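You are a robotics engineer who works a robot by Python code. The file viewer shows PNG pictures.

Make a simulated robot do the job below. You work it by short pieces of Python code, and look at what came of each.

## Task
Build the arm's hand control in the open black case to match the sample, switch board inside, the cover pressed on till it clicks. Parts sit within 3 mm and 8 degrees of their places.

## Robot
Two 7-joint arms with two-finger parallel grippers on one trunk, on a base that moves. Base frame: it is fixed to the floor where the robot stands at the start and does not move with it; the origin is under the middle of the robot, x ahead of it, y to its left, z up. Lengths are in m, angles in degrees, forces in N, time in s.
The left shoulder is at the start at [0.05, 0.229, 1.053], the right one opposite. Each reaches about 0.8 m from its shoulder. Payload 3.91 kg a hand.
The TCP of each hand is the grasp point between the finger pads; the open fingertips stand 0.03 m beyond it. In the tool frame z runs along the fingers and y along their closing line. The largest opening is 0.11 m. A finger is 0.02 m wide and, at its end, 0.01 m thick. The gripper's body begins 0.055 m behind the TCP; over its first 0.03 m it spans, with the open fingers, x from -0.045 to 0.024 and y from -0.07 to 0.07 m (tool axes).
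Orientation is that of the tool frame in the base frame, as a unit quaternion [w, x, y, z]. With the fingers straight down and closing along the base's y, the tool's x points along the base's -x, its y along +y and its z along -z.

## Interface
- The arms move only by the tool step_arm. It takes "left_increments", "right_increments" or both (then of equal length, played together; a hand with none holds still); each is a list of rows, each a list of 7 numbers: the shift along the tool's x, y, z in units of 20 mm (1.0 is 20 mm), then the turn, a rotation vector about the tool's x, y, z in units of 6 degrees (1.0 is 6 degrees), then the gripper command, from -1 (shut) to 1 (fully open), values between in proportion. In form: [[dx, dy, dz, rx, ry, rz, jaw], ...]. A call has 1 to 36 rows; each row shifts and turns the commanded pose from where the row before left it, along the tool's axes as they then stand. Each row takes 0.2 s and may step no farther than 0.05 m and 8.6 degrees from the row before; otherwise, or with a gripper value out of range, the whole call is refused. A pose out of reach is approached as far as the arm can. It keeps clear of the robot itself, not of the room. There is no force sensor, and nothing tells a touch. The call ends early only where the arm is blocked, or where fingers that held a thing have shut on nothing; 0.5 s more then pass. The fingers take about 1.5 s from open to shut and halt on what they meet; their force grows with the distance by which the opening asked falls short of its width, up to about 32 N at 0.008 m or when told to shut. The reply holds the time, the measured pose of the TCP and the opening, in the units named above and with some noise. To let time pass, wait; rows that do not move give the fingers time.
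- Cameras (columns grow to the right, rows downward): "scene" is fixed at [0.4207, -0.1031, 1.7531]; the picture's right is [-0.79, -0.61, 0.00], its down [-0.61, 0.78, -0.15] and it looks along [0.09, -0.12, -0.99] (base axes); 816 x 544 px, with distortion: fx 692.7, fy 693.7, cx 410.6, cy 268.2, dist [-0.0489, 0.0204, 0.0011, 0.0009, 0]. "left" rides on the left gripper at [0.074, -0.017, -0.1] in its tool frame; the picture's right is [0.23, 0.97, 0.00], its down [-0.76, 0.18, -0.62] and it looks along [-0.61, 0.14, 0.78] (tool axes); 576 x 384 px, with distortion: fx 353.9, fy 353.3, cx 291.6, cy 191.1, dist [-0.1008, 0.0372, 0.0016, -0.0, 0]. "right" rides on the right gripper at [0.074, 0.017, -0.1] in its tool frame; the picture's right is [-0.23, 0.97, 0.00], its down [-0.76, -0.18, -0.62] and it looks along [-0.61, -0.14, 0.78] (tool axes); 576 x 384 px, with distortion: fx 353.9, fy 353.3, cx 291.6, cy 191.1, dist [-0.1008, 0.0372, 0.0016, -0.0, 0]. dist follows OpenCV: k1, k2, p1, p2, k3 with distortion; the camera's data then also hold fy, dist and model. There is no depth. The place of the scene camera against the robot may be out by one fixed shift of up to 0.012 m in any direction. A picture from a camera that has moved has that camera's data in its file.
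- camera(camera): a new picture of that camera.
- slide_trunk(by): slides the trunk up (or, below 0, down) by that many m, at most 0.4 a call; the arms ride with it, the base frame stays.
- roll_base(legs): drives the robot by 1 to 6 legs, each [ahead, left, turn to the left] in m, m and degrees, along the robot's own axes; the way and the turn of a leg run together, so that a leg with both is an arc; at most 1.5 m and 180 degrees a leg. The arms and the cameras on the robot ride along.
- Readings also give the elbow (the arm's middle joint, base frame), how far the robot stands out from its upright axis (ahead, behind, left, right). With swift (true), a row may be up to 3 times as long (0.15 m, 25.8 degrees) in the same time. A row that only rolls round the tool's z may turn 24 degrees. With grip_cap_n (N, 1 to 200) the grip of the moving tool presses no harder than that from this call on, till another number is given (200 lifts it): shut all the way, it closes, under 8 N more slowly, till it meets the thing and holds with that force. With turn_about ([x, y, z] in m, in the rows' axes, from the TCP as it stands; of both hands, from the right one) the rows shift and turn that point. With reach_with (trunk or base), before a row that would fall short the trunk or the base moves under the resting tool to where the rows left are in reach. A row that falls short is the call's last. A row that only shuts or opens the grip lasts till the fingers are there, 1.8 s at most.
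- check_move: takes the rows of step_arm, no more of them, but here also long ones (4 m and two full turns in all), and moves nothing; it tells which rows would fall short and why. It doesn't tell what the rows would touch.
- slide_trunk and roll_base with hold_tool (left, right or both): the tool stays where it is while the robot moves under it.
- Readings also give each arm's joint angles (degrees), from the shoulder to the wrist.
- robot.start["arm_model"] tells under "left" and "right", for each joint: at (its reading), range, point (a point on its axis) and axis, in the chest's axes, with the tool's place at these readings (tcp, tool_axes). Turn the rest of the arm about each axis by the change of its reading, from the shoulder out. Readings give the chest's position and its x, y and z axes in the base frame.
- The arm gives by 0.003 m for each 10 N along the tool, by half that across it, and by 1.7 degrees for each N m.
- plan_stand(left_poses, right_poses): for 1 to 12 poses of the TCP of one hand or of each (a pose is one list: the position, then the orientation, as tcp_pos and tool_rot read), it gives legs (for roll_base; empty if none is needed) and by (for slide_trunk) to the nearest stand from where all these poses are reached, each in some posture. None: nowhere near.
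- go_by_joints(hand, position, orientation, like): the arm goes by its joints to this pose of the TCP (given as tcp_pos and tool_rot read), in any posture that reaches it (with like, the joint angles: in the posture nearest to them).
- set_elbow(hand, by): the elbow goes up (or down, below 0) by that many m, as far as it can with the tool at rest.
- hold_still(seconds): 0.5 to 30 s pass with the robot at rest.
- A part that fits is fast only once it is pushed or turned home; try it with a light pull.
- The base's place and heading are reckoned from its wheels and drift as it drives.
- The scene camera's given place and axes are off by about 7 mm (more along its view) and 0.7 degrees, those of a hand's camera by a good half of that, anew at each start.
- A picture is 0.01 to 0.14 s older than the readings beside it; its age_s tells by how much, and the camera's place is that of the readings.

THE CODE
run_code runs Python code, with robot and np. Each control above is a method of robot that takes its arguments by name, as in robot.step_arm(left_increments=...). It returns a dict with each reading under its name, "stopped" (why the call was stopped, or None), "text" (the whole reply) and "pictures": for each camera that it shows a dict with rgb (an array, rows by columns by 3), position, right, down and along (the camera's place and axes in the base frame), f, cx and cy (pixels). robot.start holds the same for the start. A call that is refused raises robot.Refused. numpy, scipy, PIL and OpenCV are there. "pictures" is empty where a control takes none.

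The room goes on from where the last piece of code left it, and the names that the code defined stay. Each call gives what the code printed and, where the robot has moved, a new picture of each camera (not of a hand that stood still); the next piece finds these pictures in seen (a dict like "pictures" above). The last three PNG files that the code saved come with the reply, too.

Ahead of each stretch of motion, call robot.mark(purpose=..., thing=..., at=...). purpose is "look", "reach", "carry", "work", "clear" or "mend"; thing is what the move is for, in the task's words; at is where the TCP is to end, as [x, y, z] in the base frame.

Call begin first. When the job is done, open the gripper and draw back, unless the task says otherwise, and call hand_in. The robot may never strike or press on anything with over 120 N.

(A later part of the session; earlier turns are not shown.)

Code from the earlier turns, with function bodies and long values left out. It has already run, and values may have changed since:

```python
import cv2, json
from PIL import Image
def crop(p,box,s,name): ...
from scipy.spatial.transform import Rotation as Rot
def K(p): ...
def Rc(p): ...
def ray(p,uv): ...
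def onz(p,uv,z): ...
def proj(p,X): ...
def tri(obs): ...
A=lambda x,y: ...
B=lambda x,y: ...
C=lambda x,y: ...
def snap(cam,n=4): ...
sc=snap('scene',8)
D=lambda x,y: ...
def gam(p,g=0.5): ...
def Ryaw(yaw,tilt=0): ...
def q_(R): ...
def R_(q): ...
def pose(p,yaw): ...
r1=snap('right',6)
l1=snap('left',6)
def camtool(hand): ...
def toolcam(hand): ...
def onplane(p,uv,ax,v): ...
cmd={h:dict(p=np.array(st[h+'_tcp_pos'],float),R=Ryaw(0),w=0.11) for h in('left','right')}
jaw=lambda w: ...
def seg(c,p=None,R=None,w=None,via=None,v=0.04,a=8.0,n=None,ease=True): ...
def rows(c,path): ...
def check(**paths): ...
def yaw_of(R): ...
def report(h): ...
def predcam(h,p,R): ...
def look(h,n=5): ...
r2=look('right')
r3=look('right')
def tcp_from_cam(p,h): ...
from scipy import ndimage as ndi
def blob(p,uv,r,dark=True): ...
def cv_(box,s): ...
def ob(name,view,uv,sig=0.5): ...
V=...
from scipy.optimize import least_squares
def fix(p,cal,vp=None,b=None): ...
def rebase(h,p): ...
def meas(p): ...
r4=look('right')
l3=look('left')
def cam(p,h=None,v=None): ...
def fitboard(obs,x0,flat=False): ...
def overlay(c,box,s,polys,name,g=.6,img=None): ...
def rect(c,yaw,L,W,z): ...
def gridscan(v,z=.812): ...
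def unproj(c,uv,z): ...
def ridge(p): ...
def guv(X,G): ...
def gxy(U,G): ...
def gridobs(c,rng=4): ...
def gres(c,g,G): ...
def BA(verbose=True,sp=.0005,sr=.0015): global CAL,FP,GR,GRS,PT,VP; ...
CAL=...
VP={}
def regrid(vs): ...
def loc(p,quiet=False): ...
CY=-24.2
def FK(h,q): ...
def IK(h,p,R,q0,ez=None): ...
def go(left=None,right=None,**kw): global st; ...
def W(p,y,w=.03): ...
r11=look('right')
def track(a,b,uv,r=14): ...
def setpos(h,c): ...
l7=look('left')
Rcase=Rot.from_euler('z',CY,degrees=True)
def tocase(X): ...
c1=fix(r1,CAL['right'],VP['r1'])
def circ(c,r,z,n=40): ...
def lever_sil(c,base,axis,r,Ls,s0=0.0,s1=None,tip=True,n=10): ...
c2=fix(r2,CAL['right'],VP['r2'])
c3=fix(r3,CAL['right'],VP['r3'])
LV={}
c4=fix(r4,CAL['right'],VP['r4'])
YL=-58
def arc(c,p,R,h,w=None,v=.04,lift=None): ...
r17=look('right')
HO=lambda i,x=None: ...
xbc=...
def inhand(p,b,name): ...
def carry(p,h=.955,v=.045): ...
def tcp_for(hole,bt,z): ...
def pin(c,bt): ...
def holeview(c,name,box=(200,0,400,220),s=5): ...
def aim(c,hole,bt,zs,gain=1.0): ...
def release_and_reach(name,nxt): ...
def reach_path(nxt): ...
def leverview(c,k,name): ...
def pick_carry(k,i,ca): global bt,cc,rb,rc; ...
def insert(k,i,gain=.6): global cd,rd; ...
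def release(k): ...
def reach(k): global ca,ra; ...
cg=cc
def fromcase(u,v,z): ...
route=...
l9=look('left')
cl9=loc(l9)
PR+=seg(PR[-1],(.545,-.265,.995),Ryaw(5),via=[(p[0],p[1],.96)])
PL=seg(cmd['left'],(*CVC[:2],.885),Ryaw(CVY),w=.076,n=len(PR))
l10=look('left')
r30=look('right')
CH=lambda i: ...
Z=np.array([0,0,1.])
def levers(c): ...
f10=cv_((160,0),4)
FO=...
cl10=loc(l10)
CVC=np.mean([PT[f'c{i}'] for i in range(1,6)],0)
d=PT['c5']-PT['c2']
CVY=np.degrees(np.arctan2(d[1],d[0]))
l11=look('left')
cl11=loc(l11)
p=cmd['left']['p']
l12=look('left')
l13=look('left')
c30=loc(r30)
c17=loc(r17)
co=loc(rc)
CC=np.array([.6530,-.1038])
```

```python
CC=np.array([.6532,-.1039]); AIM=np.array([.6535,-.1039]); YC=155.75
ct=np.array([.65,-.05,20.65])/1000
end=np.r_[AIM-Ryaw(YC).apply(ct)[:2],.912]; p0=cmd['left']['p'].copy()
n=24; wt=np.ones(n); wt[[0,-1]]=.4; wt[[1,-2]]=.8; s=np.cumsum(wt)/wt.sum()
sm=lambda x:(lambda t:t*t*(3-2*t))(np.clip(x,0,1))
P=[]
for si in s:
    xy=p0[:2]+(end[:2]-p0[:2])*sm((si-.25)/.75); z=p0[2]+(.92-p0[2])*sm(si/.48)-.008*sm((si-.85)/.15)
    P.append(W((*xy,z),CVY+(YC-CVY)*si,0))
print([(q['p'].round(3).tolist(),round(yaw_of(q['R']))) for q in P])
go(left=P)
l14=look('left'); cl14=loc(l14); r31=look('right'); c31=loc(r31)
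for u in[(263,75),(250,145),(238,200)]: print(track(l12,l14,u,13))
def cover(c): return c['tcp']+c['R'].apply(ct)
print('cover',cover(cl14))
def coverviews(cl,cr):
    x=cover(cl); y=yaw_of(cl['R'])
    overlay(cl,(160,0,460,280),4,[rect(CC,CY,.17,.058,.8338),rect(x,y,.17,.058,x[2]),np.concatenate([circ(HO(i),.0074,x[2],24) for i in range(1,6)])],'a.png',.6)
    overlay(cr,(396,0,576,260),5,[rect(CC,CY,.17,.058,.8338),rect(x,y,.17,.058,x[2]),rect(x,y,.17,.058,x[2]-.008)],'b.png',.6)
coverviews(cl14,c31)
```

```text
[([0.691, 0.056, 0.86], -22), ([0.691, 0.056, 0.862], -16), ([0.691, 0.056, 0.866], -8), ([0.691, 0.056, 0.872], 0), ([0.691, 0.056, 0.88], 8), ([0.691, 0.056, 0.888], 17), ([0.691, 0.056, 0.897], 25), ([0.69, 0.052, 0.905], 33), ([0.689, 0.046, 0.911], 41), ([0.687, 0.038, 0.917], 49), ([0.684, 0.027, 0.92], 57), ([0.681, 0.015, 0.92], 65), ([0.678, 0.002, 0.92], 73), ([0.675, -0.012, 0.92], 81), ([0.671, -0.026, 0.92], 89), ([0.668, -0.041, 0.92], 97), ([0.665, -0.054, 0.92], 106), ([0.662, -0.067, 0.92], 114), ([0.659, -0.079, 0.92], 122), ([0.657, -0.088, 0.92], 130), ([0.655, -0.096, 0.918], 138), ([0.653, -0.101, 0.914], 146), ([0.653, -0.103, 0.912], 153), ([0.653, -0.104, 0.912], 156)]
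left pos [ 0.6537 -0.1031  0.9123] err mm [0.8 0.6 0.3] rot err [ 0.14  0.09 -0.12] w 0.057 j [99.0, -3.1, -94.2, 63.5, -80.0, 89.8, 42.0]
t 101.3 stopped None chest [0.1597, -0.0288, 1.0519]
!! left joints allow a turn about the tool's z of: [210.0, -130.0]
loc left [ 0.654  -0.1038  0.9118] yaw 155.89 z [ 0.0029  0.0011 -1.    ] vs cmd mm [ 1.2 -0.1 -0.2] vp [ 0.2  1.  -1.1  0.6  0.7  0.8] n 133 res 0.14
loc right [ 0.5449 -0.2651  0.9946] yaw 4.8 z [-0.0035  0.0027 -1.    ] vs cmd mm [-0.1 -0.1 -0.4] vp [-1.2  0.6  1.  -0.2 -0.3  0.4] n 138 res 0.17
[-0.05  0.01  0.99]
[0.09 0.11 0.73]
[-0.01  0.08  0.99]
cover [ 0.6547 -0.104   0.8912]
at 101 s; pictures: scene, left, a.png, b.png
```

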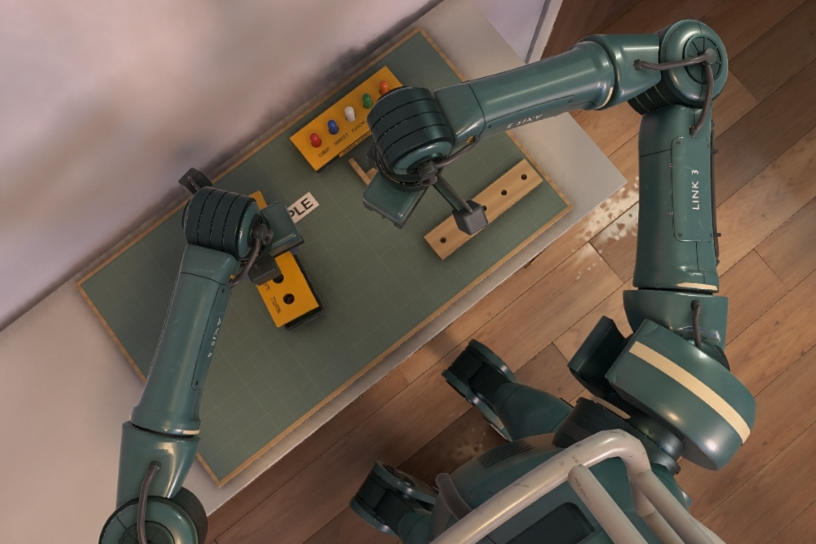

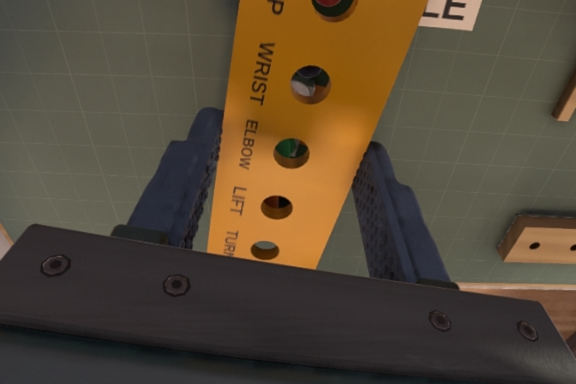

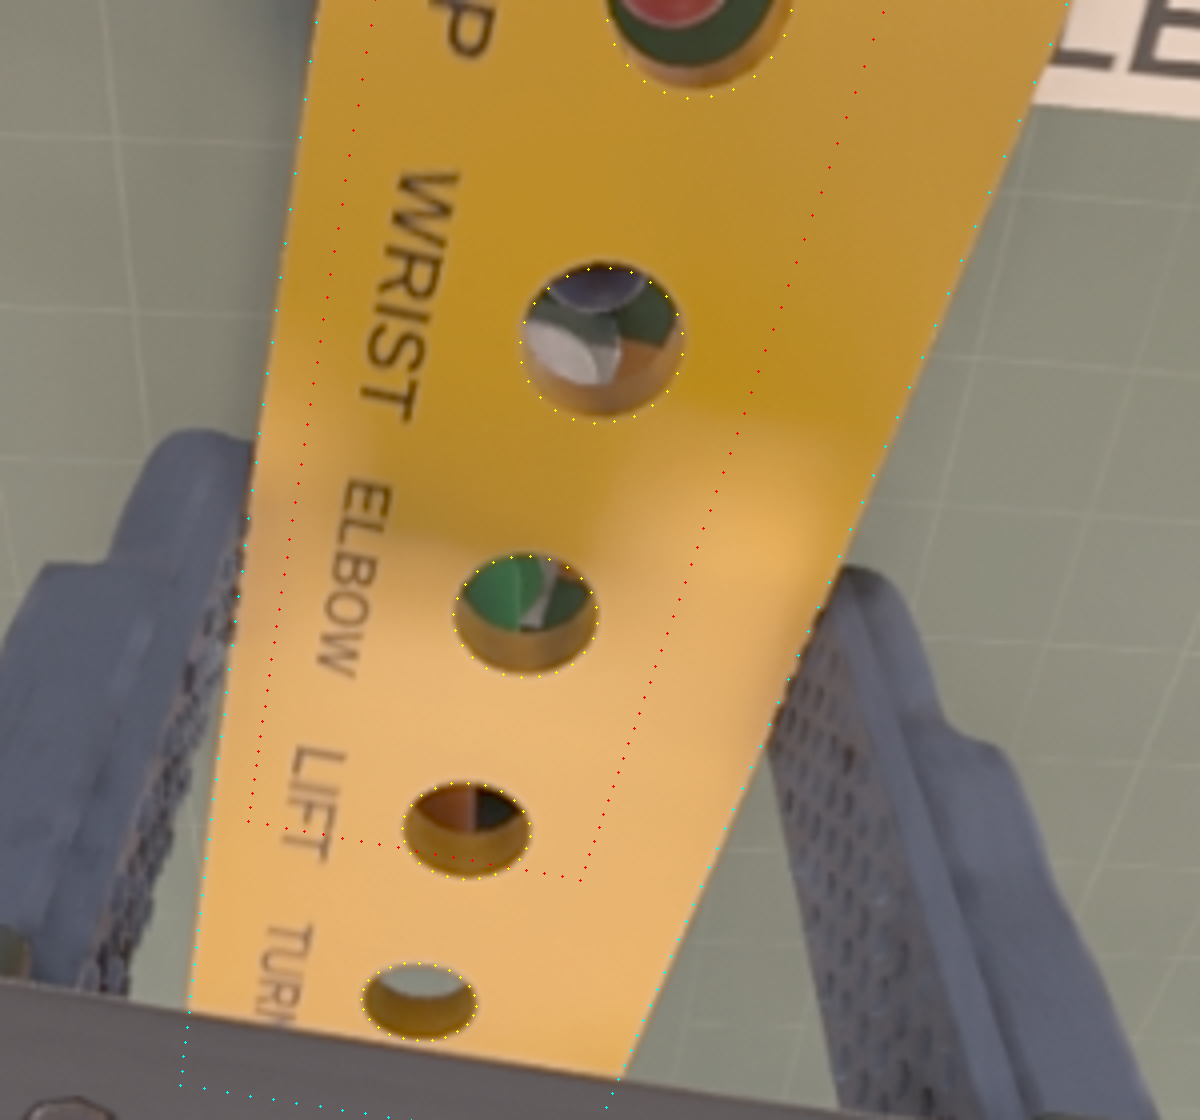

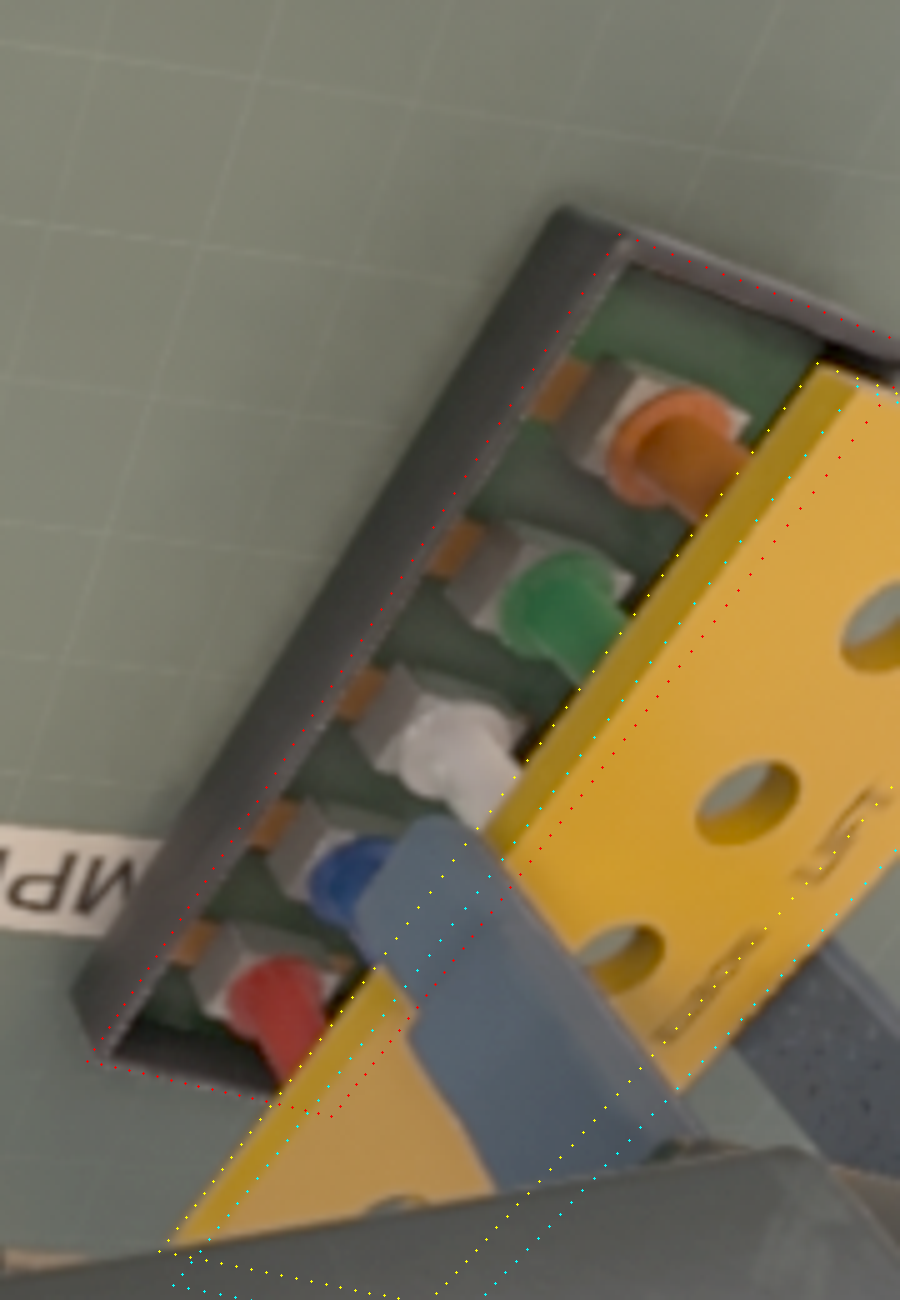

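```python
p=cmd['left']['p']+[-.0007,0,0]
go(left=[W((p[0],p[1],z),YC-.1,0) for z in(.908,.903,.898,.893,.887,.880,.874,.871)])
l15=look('left'); cl15=loc(l15); r32=look('right'); c32=loc(r32,True)
for u in[(263,75),(250,145),(238,200)]: print(track(l12,l15,u,13))
print('cover',cover(cl15)); coverviews(cl15,c32)
```

```text
left pos [ 0.6508 -0.1031  0.8705] err mm [-1.4  0.6 -0.5] rot err [ 0.14  0.09 -0.  ] w 0.057 j [95.2, -2.9, -96.6, 64.8, -82.5, 86.1, 42.7]
t 103.2 stopped None chest [0.1597, -0.0288, 1.0519]
!! left joints allow a turn about the tool's z of: [210.0, -130.0]
loc left [ 0.6529 -0.1037  0.8706] yaw 155.7 z [ 0.0013  0.0021 -1.    ] vs cmd mm [ 0.7 -0.1 -0.4] vp [ 1.9 -0.2 -1.1  1.5 -0.4 -1.6] n 94 res 0.15
[0.   0.01 0.99]
[-1.39  1.06  0.51]
[0.02 0.08 0.99]
cover [ 0.6535 -0.1039  0.85  ]
at 103 s; pictures: scene, left, a.png, b.png
```

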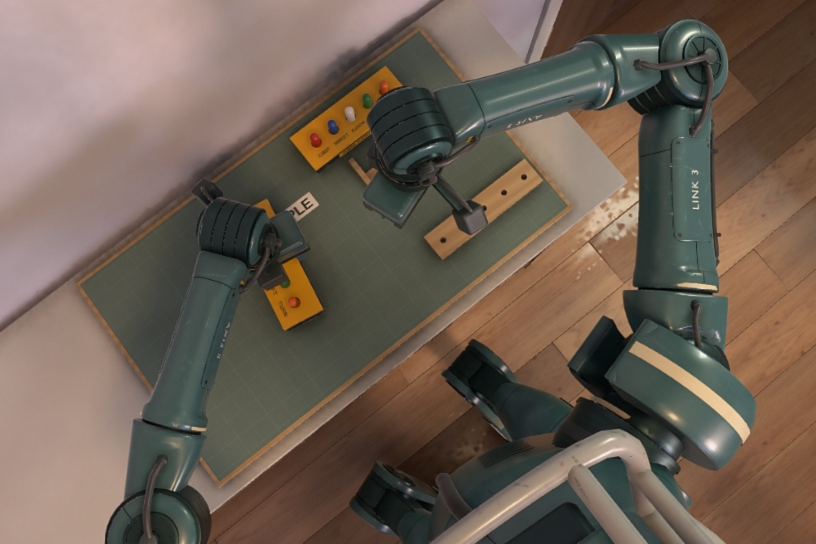

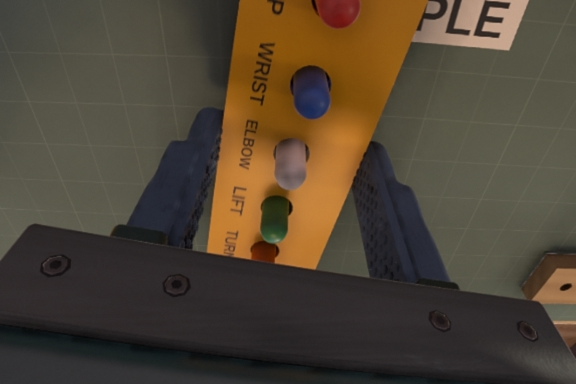

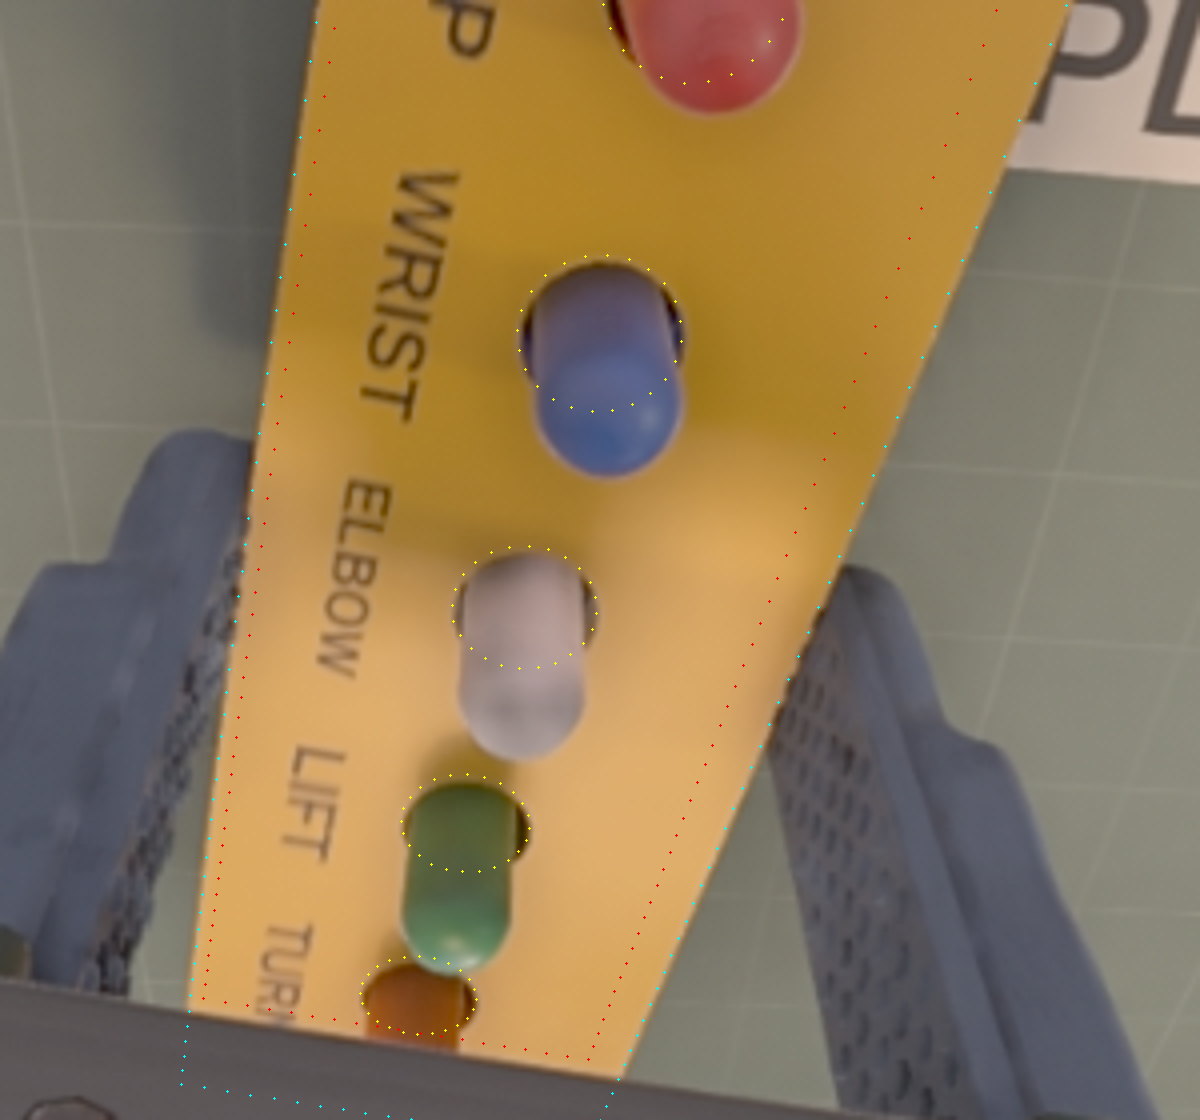

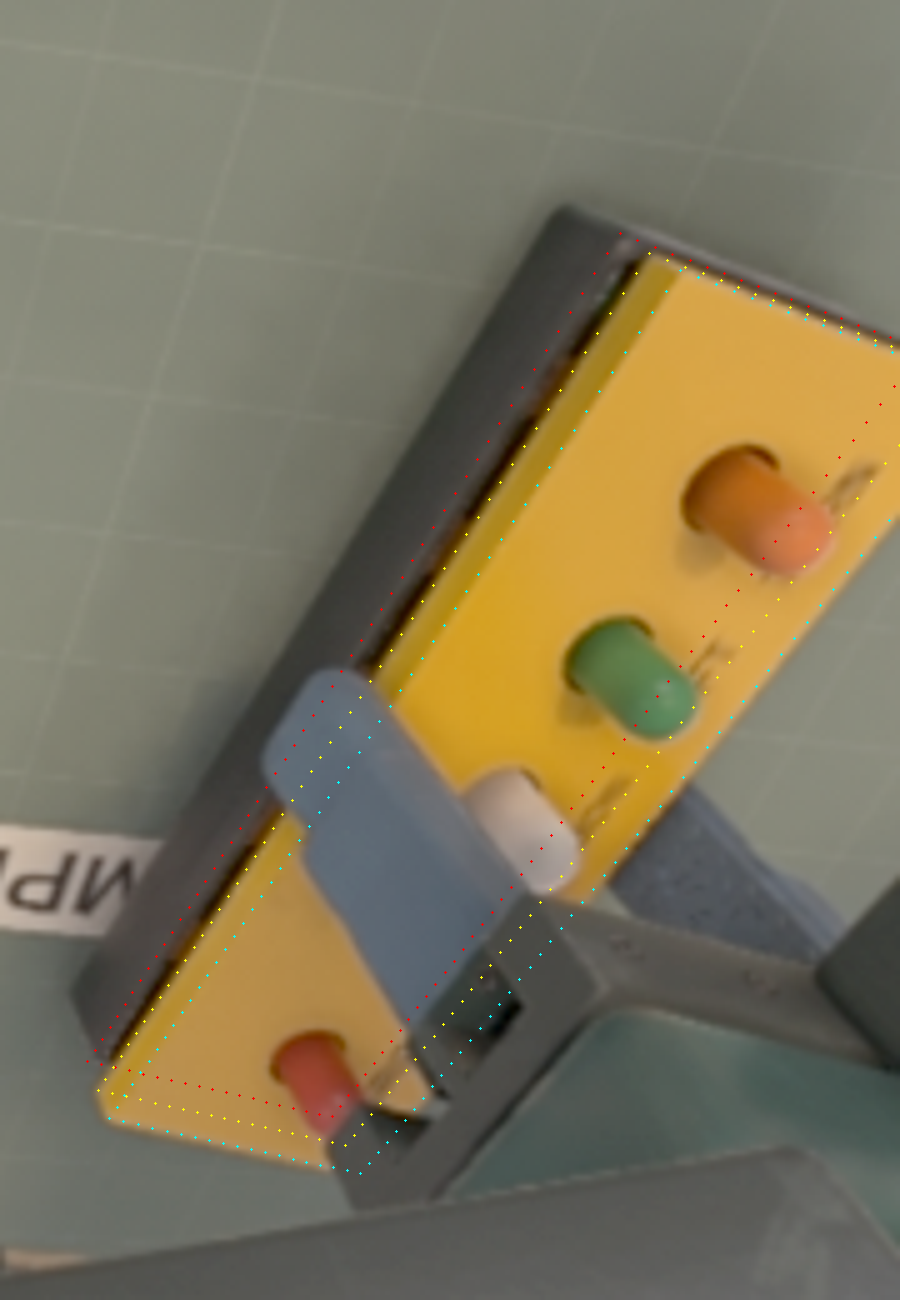

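```python
p=cmd['left']['p']+[-.0001,0,0]
robot.mark(purpose="work",thing="cover",at=[.6528,-.1037,.8625])
go(left=[W((p[0],p[1],z),YC-.1,0) for z in(.869,.8665,.864,.8615,.859,.856,.853)])
l16=look('left'); cl16=loc(l16); r33=look('right'); c33=loc(r33,True)
for u in[(263,75),(238,200)]: print(track(l12,l16,u,13))
print('cover',cover(cl16),'sample top',PT['smp_1f'][2],PT['smp_ff'][2]); coverviews(cl16,c33)
```

```text
left pos [ 0.652  -0.1035  0.864 ] err mm [-0.1  0.2 11. ] rot err [ 0.02  0.11 -0.  ] w 0.057 j [94.4, -3.0, -96.9, 64.5, -82.9, 85.5, 42.5]
t 104.8 stopped None chest [0.1568, -0.0299, 1.0532]
!! left joints allow a turn about the tool's z of: [210.0, -130.0]
loc left [ 0.6525 -0.1036  0.864 ] yaw 155.7 z [ 0.002   0.0008 -1.    ] vs cmd mm [ 0.4  0.1 11. ] vp [ 0.3  0.6 -0.9  0.7  0.6 -1.8] n 87 res 0.17
[-0.01  0.    0.99]
[0.02 0.07 0.99]
cover [ 0.6532 -0.1038  0.8434] sample top 0.8427826210483457 0.8416248444239715
at 105 s; pictures: scene, left, a.png, b.png
```

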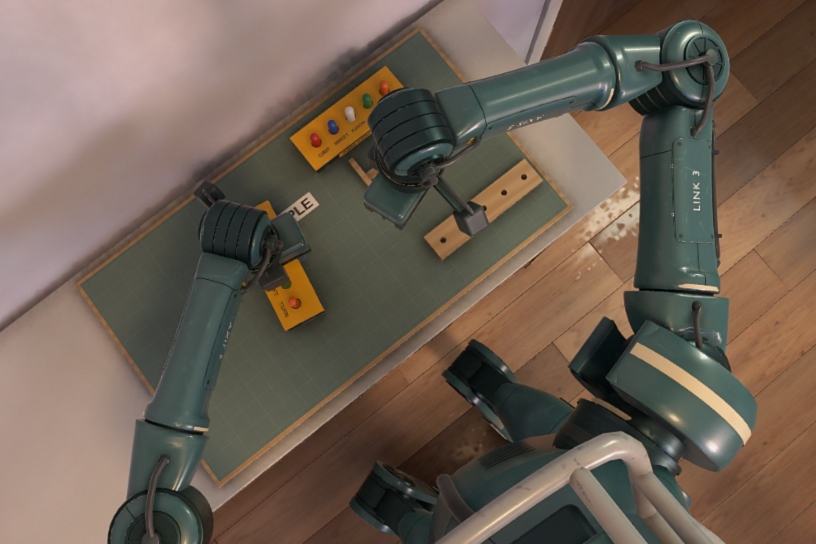

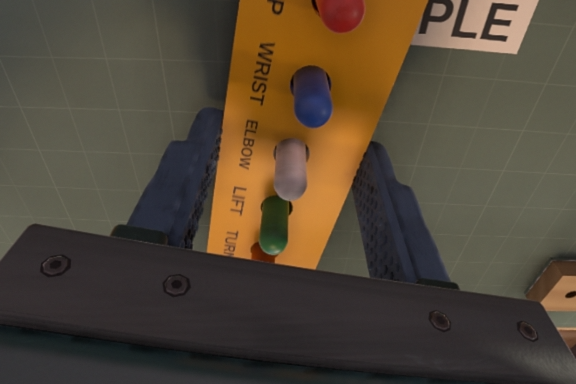

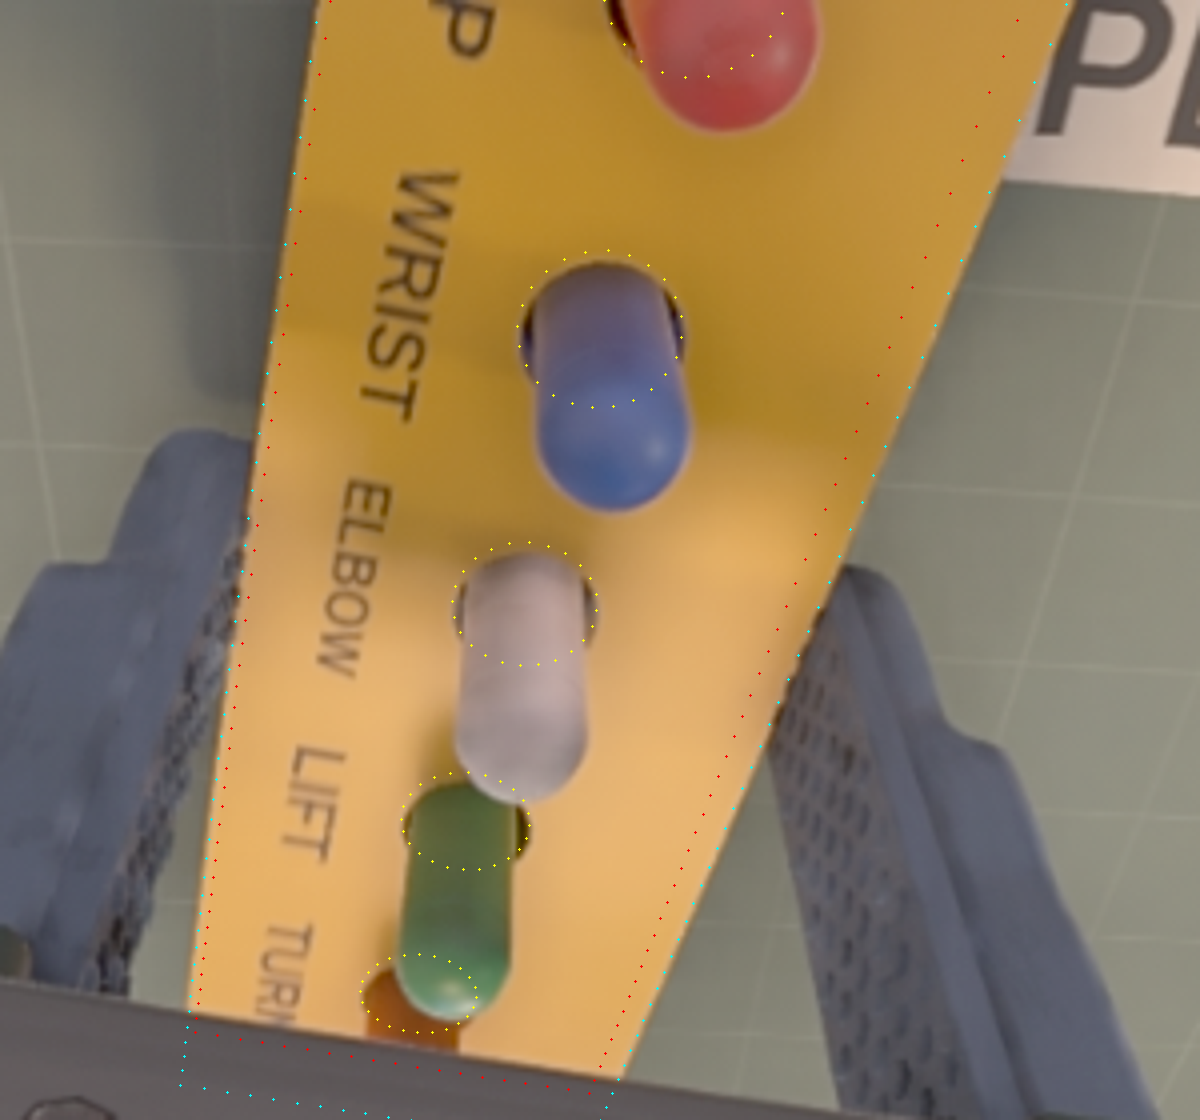

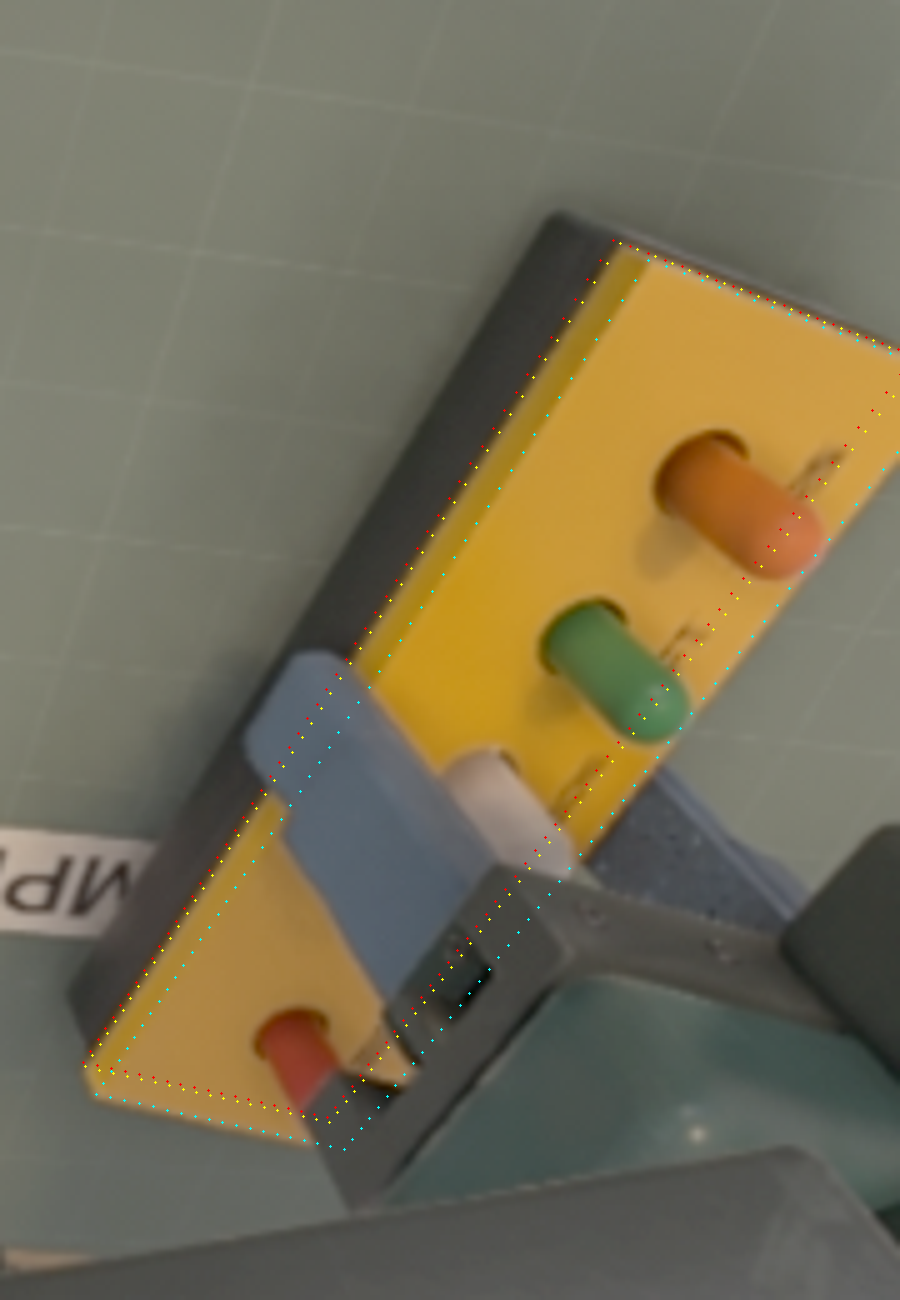

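```python
robot.mark(purpose="work",thing="cover",at=[.6528,-.1037,.867])
go(left=[W((p[0],p[1],z),YC-.1,0) for z in(.858,.863,.866,.8675)])
l17=look('left'); cl17=loc(l17); r34=look('right'); c34=loc(r34,True)
print('cover in hand',[track(l12,l17,u,13) for u in[(263,75),(238,200)]])
print('lever tips vs cover',[track(l16,l17,u,9) for u in[(313,122),(290,195),(340,28)]])
print('case corner',track(r33,r34,(506,44),6),'case edge',track(r33,r34,(410,198),5),'label',track(r33,r34,(380,174),9),'orange',track(r33,r34,(550,107),9))
crop(np.hstack([gam(q,.6)[20:250,396:576] for q in(r33,r34)]),(0,0,360,230),4,'a.png')
```

```text
left pos [ 0.6529 -0.1021  0.868 ] err mm [0.8 1.6 0.5] rot err [ 0.14  0.09 -0.  ] w 0.057 j [94.9, -2.9, -96.7, 64.7, -82.7, 85.8, 42.6]
t 106.1 stopped None chest [0.159, -0.0298, 1.052]
!! left joints allow a turn about the tool's z of: [210.0, -130.0]
loc left [ 0.6534 -0.1041  0.8677] yaw 155.7 z [ 0.0027  0.0017 -1.    ] vs cmd mm [ 1.4 -0.5  0.2] vp [ 1.5 -1.5 -0.3  2.   1.2 -2. ] n 90 res 0.15
cover in hand [array([-0.02,  0.02,  0.99]), array([0.01, 0.08, 0.99])]
lever tips vs cover [array([-1.95, -2.84,  0.99]), array([-3.38, -5.04,  0.95]), array([-3.09,  0.41,  0.99])]
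case corner [ 1.25 -1.57  1.  ] case edge [ 0.68 -0.84  1.  ] label [ 0.66 -0.63  0.97] orange [ 2.15 -0.44  0.93]
at 106 s; pictures: scene, left, a.png
```

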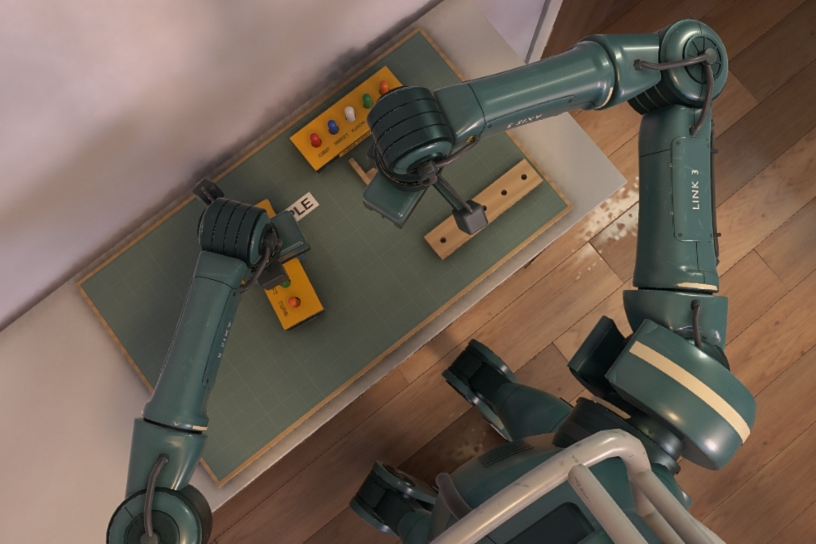

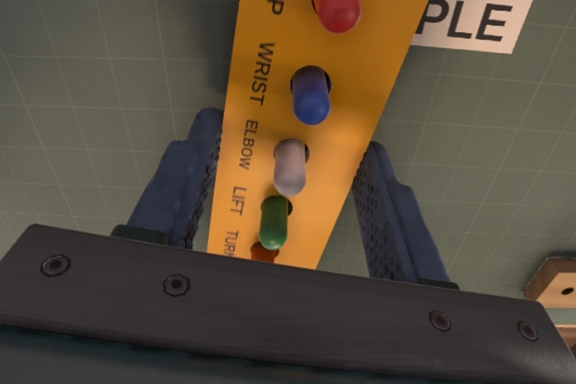

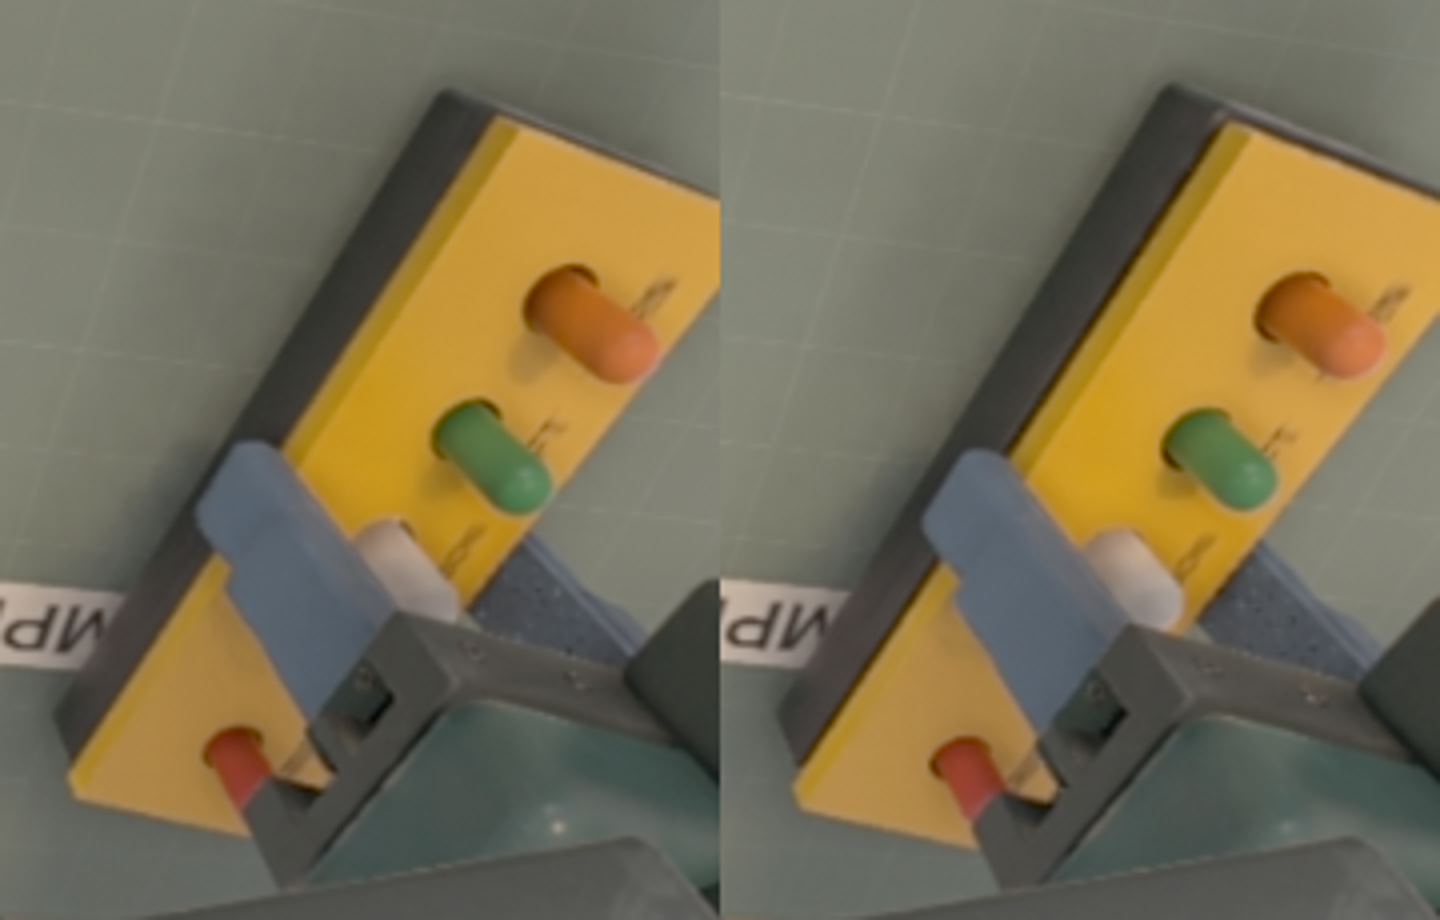

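```python
for r_,n_ in((r1,'r1'),(r2,'r2'),(r3,'r3'),(r4,'r4')): globals()['c'+n_[1]]=fix(r_,CAL['right'],VP[n_])
csc=fix(sc,CAL['scene'])
SC=(PT['smp_1f']+PT['smp_ff'])/2; d=PT['smp_ff']-PT['smp_1f']; SY=np.degrees(np.arctan2(d[1],d[0])); SC=SC+Rot.from_euler('z',SY,degrees=True).apply([0,-.029,0]); print(SC,SY)
def edgefit(c,P,N,rng=3.,step=.2):
    """for 3D points P with 3D outward directions N: pixel of the strongest colour edge, its normal and strength"""
    u=proj(c,P); out=[]; a=(c['rgb'].astype(float)); H,W_=a.shape[:2]; d=np.arange(-rng,rng+.01,step)
    for ui,n in zip(u,N):
        if not(5<ui[0]<W_-6 and 5<ui[1]<H-6): out.append([*ui,*n,0]); continue
        Q=ui+d[:,None]*n; t=np.array([-n[1],n[0]])
        pr=np.mean([[ndi.map_coordinates(a[...,k],[Q[:,1]+s*t[1],Q[:,0]+s*t[0]],order=1) for k in range(3)] for s in(-1,0,1)],0)
        g=np.linalg.norm(ndi.gaussian_filter1d(pr,3,axis=1,order=1),axis=0)/step; i=g.argmax()
        out.append([*Q[i],*n,g[i] if 1<i<len(d)-2 else 0])
    return np.array(out)
def normals(c,P,T):
    t=proj(c,P+T*.0005)-proj(c,P); t/=np.linalg.norm(t,axis=1)[:,None]; return np.c_[-t[:,1],t[:,0]]
# sample top from its lettering: photo-consistency over height
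def ortho(c,C_,Y,z,ur,vr,st_=.0003):
    U,V_=np.meshgrid(np.arange(*ur,st_),np.arange(*vr,st_)); X=np.r_[C_[:2],z]+Rot.from_euler('z',Y,degrees=True).apply(np.c_[U.ravel(),V_.ravel(),0*U.ravel()])
    uv=proj(c,X); g=c['rgb'][...,0].astype(float); I=ndi.map_coordinates(g,[uv[:,1],uv[:,0]],order=1).reshape(U.shape); I=ndi.gaussian_filter(I,1.5)-ndi.gaussian_filter(I,10); return I/np.linalg.norm(I)
zs=np.arange(.839,.847,.0002)
for a_,b_,ur,nm in[(c2,c4,(-.038,.012),'24'),(c2,c3,(-.02,.012),'23'),(c1,c4,(-.038,.045),'14'),(c1,c3,(-.02,.075),'13'),(c3,c4,(-.02,.05),'34'),(csc,c4,(-.038,.045),'s4'),(c30,c4,(-.038,-.015),'30-4')]:
    s=[(ortho(a_,SC,SY,z,ur,(-.024,-.012))*ortho(b_,SC,SY,z,ur,(-.024,-.012))).sum() for z in zs]; print(nm,zs[np.argmax(s)].round(4),np.max(s).round(2))
SH=lambda i:SC+Rot.from_euler('z',SY,degrees=True).apply([.03*(i-3),0,0])
def fitlever(views,x0):
    x=np.array(x0,float)
    for it in range(3):
        ob_=[]
        for c in views:
            P,N=lever_sil(c,x-[0,0,.032],Z,.006,.032,s0=.022,n=4); T=np.cross(N,P-c['position']); T/=np.linalg.norm(T,axis=1)[:,None]
            ob_.append((c,edgefit(c,P,normals(c,P,T))))
        def res(y):
            return np.concatenate([((proj(c,lever_sil(c,y[:3]-[0,0,.032],Z,y[3],.032,s0=.022,n=4)[0])-e[:,:2])*e[:,2:4]).sum(1)*(e[:,4]>4) for c,e in ob_])
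        s=least_squares(res,np.r_[x,.006],x_scale=.001,loss='cauchy',f_scale=.4); x=s.x[:3]
    return s.x,round(1.48*np.median(abs(s.fun)),2)
print('sample white',fitlever([c1,c2,c3,c4],np.r_[SH(3)[:2],.865]))
print('sample green',fitlever([c1,c3,c4,csc],np.r_[SH(4)[:2],.865]))
print('sample red',fitlever([c1,c2,c30,csc],np.r_[SH(1)[:2],.865]))
print('mine white',fitlever([c30,co,cl16],np.r_[HO(3)[:2],.8655]))
print('mine green',fitlever([c30,cl15,cl16],np.r_[HO(2)[:2],.8655]))
print('mine blue',fitlever([c30,cl15,cl16],np.r_[HO(4)[:2],.8655]))
print('rack red',fitlever([c1,c2,c3],LV['red'][0]))
overlay(c4,(380,0,576,250),5,[rect(SC,SY,.17,.058,z) for z in(.8434,.8354,.8128)],'a.png',.6)
overlay(c2,(400,10,576,170),6,[rect(SC,SY,.17,.058,z) for z in(.8434,.8354,.8128)],'b.png',.6)
```

```text
[ 0.7036 -0.3291  0.8422] -103.639826060346
24 0.8432 0.59
23 0.8428 0.96
14 0.843 0.55
13 0.843 0.72
34 0.8434 0.96
s4 0.8432 0.58
30-4 0.8422 0.45
sample white (array([ 0.7031, -0.3284,  0.8653,  0.0061]), np.float64(0.33))
sample green (array([ 0.6959, -0.3577,  0.8647,  0.0058]), np.float64(0.29))
sample red (array([ 0.7176, -0.2702,  0.8639,  0.0058]), np.float64(0.17))
mine white (array([ 0.654 , -0.1037,  0.8651,  0.0061]), np.float64(0.23))
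mine green (array([ 0.6272, -0.0912,  0.8657,  0.0058]), np.float64(0.41))
code34:9: RuntimeWarning: invalid value encountered in sqrt
  nn=d*k+sg*e*np.sqrt(1-k*k)
mine blue (array([ 0.6812, -0.1166,  0.8641,  0.006 ]), np.float64(0.38))
rack red (array([ 0.4697, -0.3747,  0.862 ,  0.0057]), np.float64(0.24))
at 106 s; pictures: a.png, b.png
```

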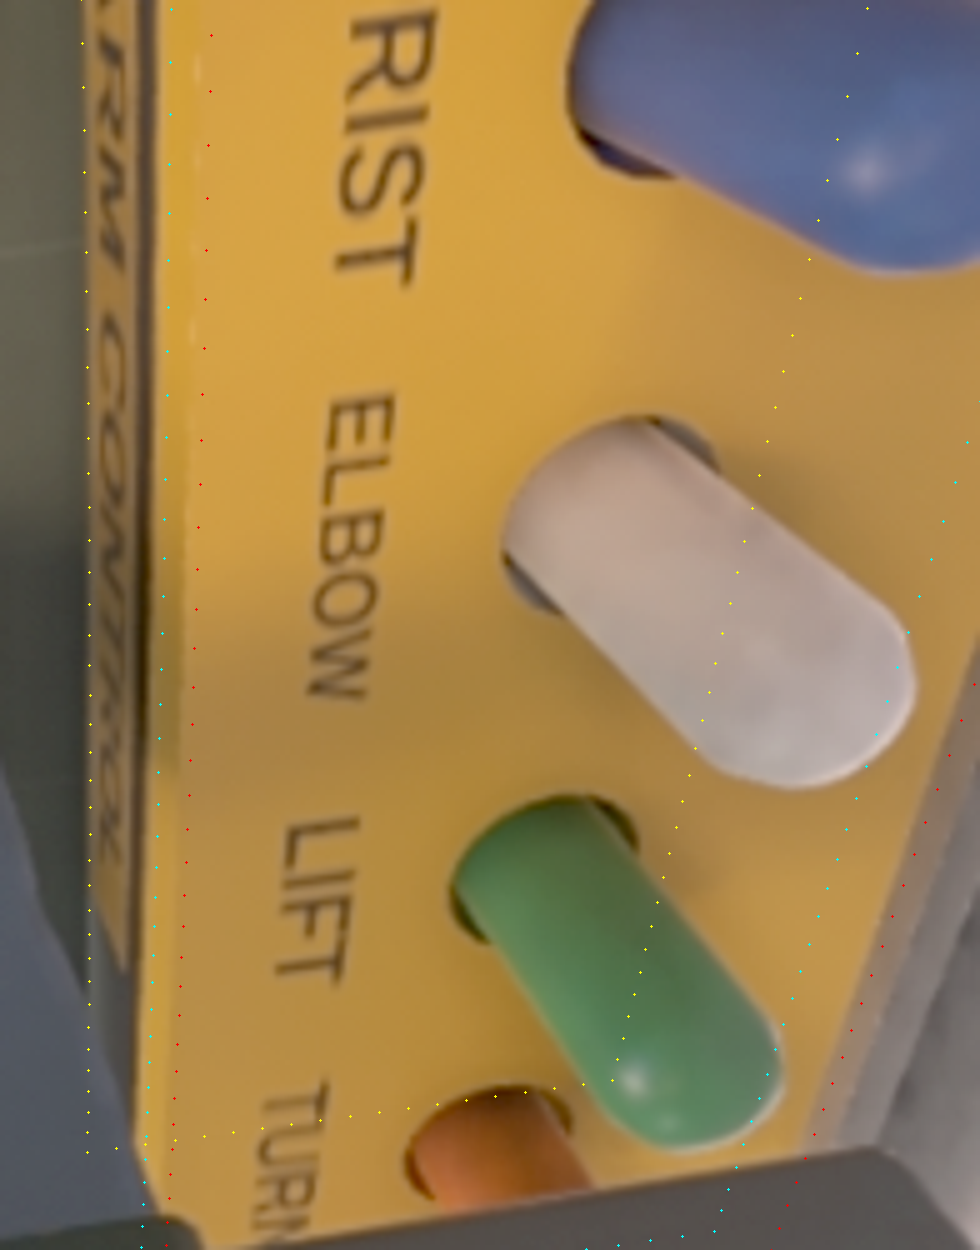

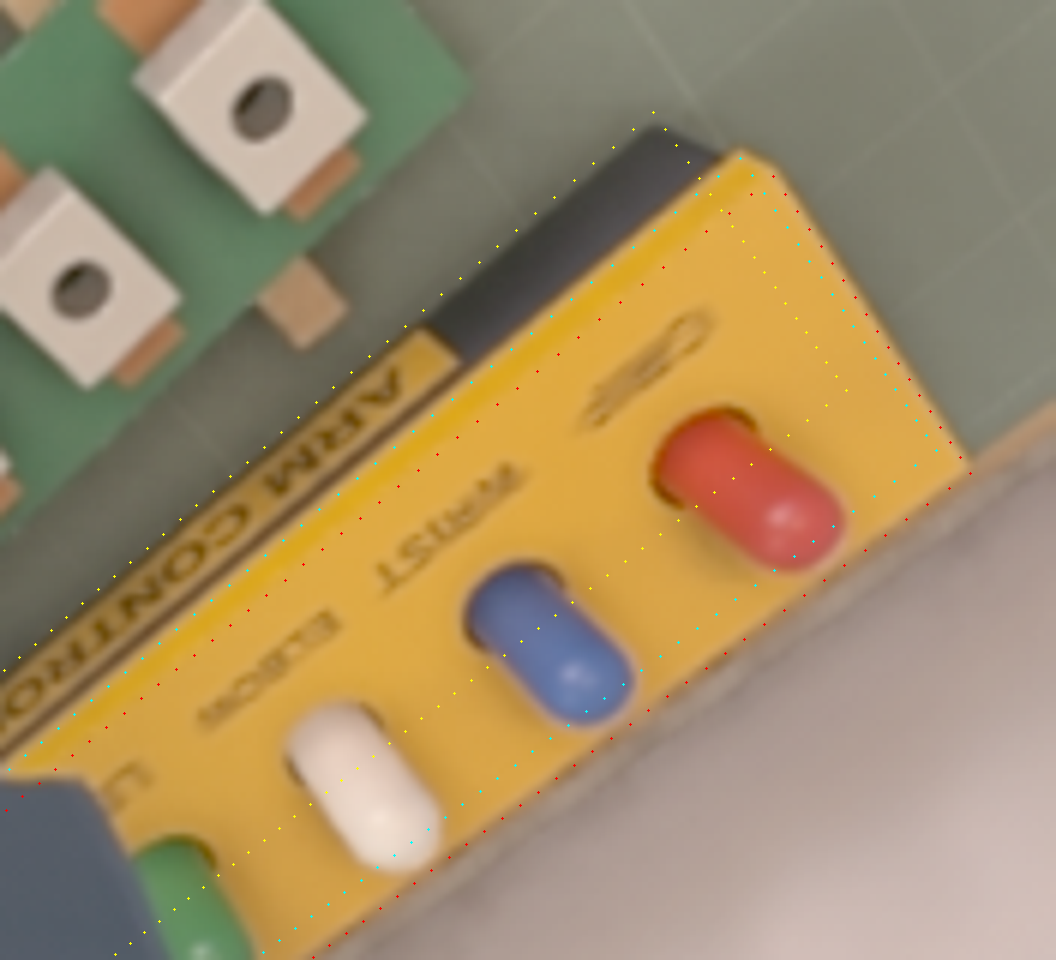

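```python
cl3=loc(l3,True); cl9=loc(l9,True); cl7=loc(l7,True); cl10=loc(l10,True); cl11=loc(l11,True); cl1=fix(l1,CAL['left'],VP['l1'])
zs=np.arange(.821,.828,.0002)
for a_,b_,nm in[(cl3,cl11,'3-11'),(cl3,cl10,'3-10'),(cl10,cl11,'10-11'),(cl1,cl11,'1-11')]:
    s=[(ortho(a_,CVC,CVY,z,(-.042,.045),(-.024,-.012))*ortho(b_,CVC,CVY,z,(-.042,.045),(-.024,-.012))).sum() for z in zs]; print('lying',nm,zs[np.argmax(s)].round(4),np.max(s).round(2))
def orthog(c,z,ur,vr,st_=.0002):
    U,V_=np.meshgrid(np.arange(*ur,st_),np.arange(*vr,st_)); X=np.r_[CC,z]+Rcase.apply(np.c_[U.ravel(),V_.ravel(),0*U.ravel()])
    uv=proj(c,X); return ndi.map_coordinates(c['rgb'].astype(np.float32).mean(2),[uv[:,1],uv[:,0]],order=3).reshape(U.shape)
def shift(a,b,z,ur,vr):
    A_=orthog(a,z,ur,vr); B_=orthog(b,z,(ur[0]-.003,ur[1]+.003),(vr[0]-.003,vr[1]+.003)); M=np.array([[1,0,15],[0,1,15]],np.float32)
    cc_,M=cv2.findTransformECC(A_,B_,M,cv2.MOTION_TRANSLATION,(3,200,1e-6),None,3); return np.round([(M[0,2]-15)*.2,(M[1,2]-15)*.2,cc_],2)
print('case plate, start -> after board',shift(cl3,cl7,.824,(-.05,-.01),(.022,.04)),'-> after levers',shift(cl3,cl9,.824,(-.05,-.01),(.022,.04)))
for nm,c in[('31',c31),('32',c32),('33 pressed',c33),('34 pulled',c34)]:
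    print(nm,'near corner',shift(c30,c,.8128,(-.092,-.072),(-.036,-.022)),'far corner',shift(c30,c,.8128,(.075,.092),(-.036,-.024)))
def orthoc(c,z,ur,vr,st_=.0002):
    U,V_=np.meshgrid(np.arange(*ur,st_),np.arange(*vr,st_)[::-1]); X=np.r_[CC,z]+Rcase.apply(np.c_[U.ravel(),V_.ravel(),0*U.ravel()])
    uv=proj(c,X); return np.stack([ndi.map_coordinates(gam(c,.5)[...,k],[uv[:,1],uv[:,0]],order=3).reshape(U.shape) for k in range(3)],-1)
def side(c,C_,Y,v,st_=.00015):
    U,Zz=np.meshgrid(np.arange(-.095,.095,st_),np.arange(.852,.808,-st_)); X=np.r_[C_[:2],0]+Rot.from_euler('z',Y,degrees=True).apply(np.c_[U.ravel(),v+0*U.ravel(),Zz.ravel()])
    uv=proj(c,X); return np.stack([ndi.map_coordinates(gam(c,.5)[...,k],[uv[:,1],uv[:,0]],order=3).reshape(U.shape) for k in range(3)],-1)
Image.fromarray(np.vstack([side(c,CC,CY,-.029) for c in(c30,c33,c34)]+[side(c2,(.7031,-.3286),SY,-.029)])).save('a.png')
```

```text
lying 3-11 0.8256 0.94
lying 3-10 0.8256 0.96
lying 10-11 0.8248 0.98
lying 1-11 0.825 0.82
case plate, start -> after board [-0.01  0.    0.99] -> after levers [-0.01  0.05  0.97]
31 near corner [ 0.06 -0.03  1.  ] far corner [-0.62 -0.24  0.99]
32 near corner [ 0.05 -0.03  1.  ] far corner [-0.88 -0.34  0.99]
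33 pressed near corner [0.17 0.   1.  ] far corner [-0.4  -0.16  0.99]
34 pulled near corner [0.02 0.02 1.  ] far corner [-0.79 -0.29  0.99]
at 106 s; pictures: a.png
```

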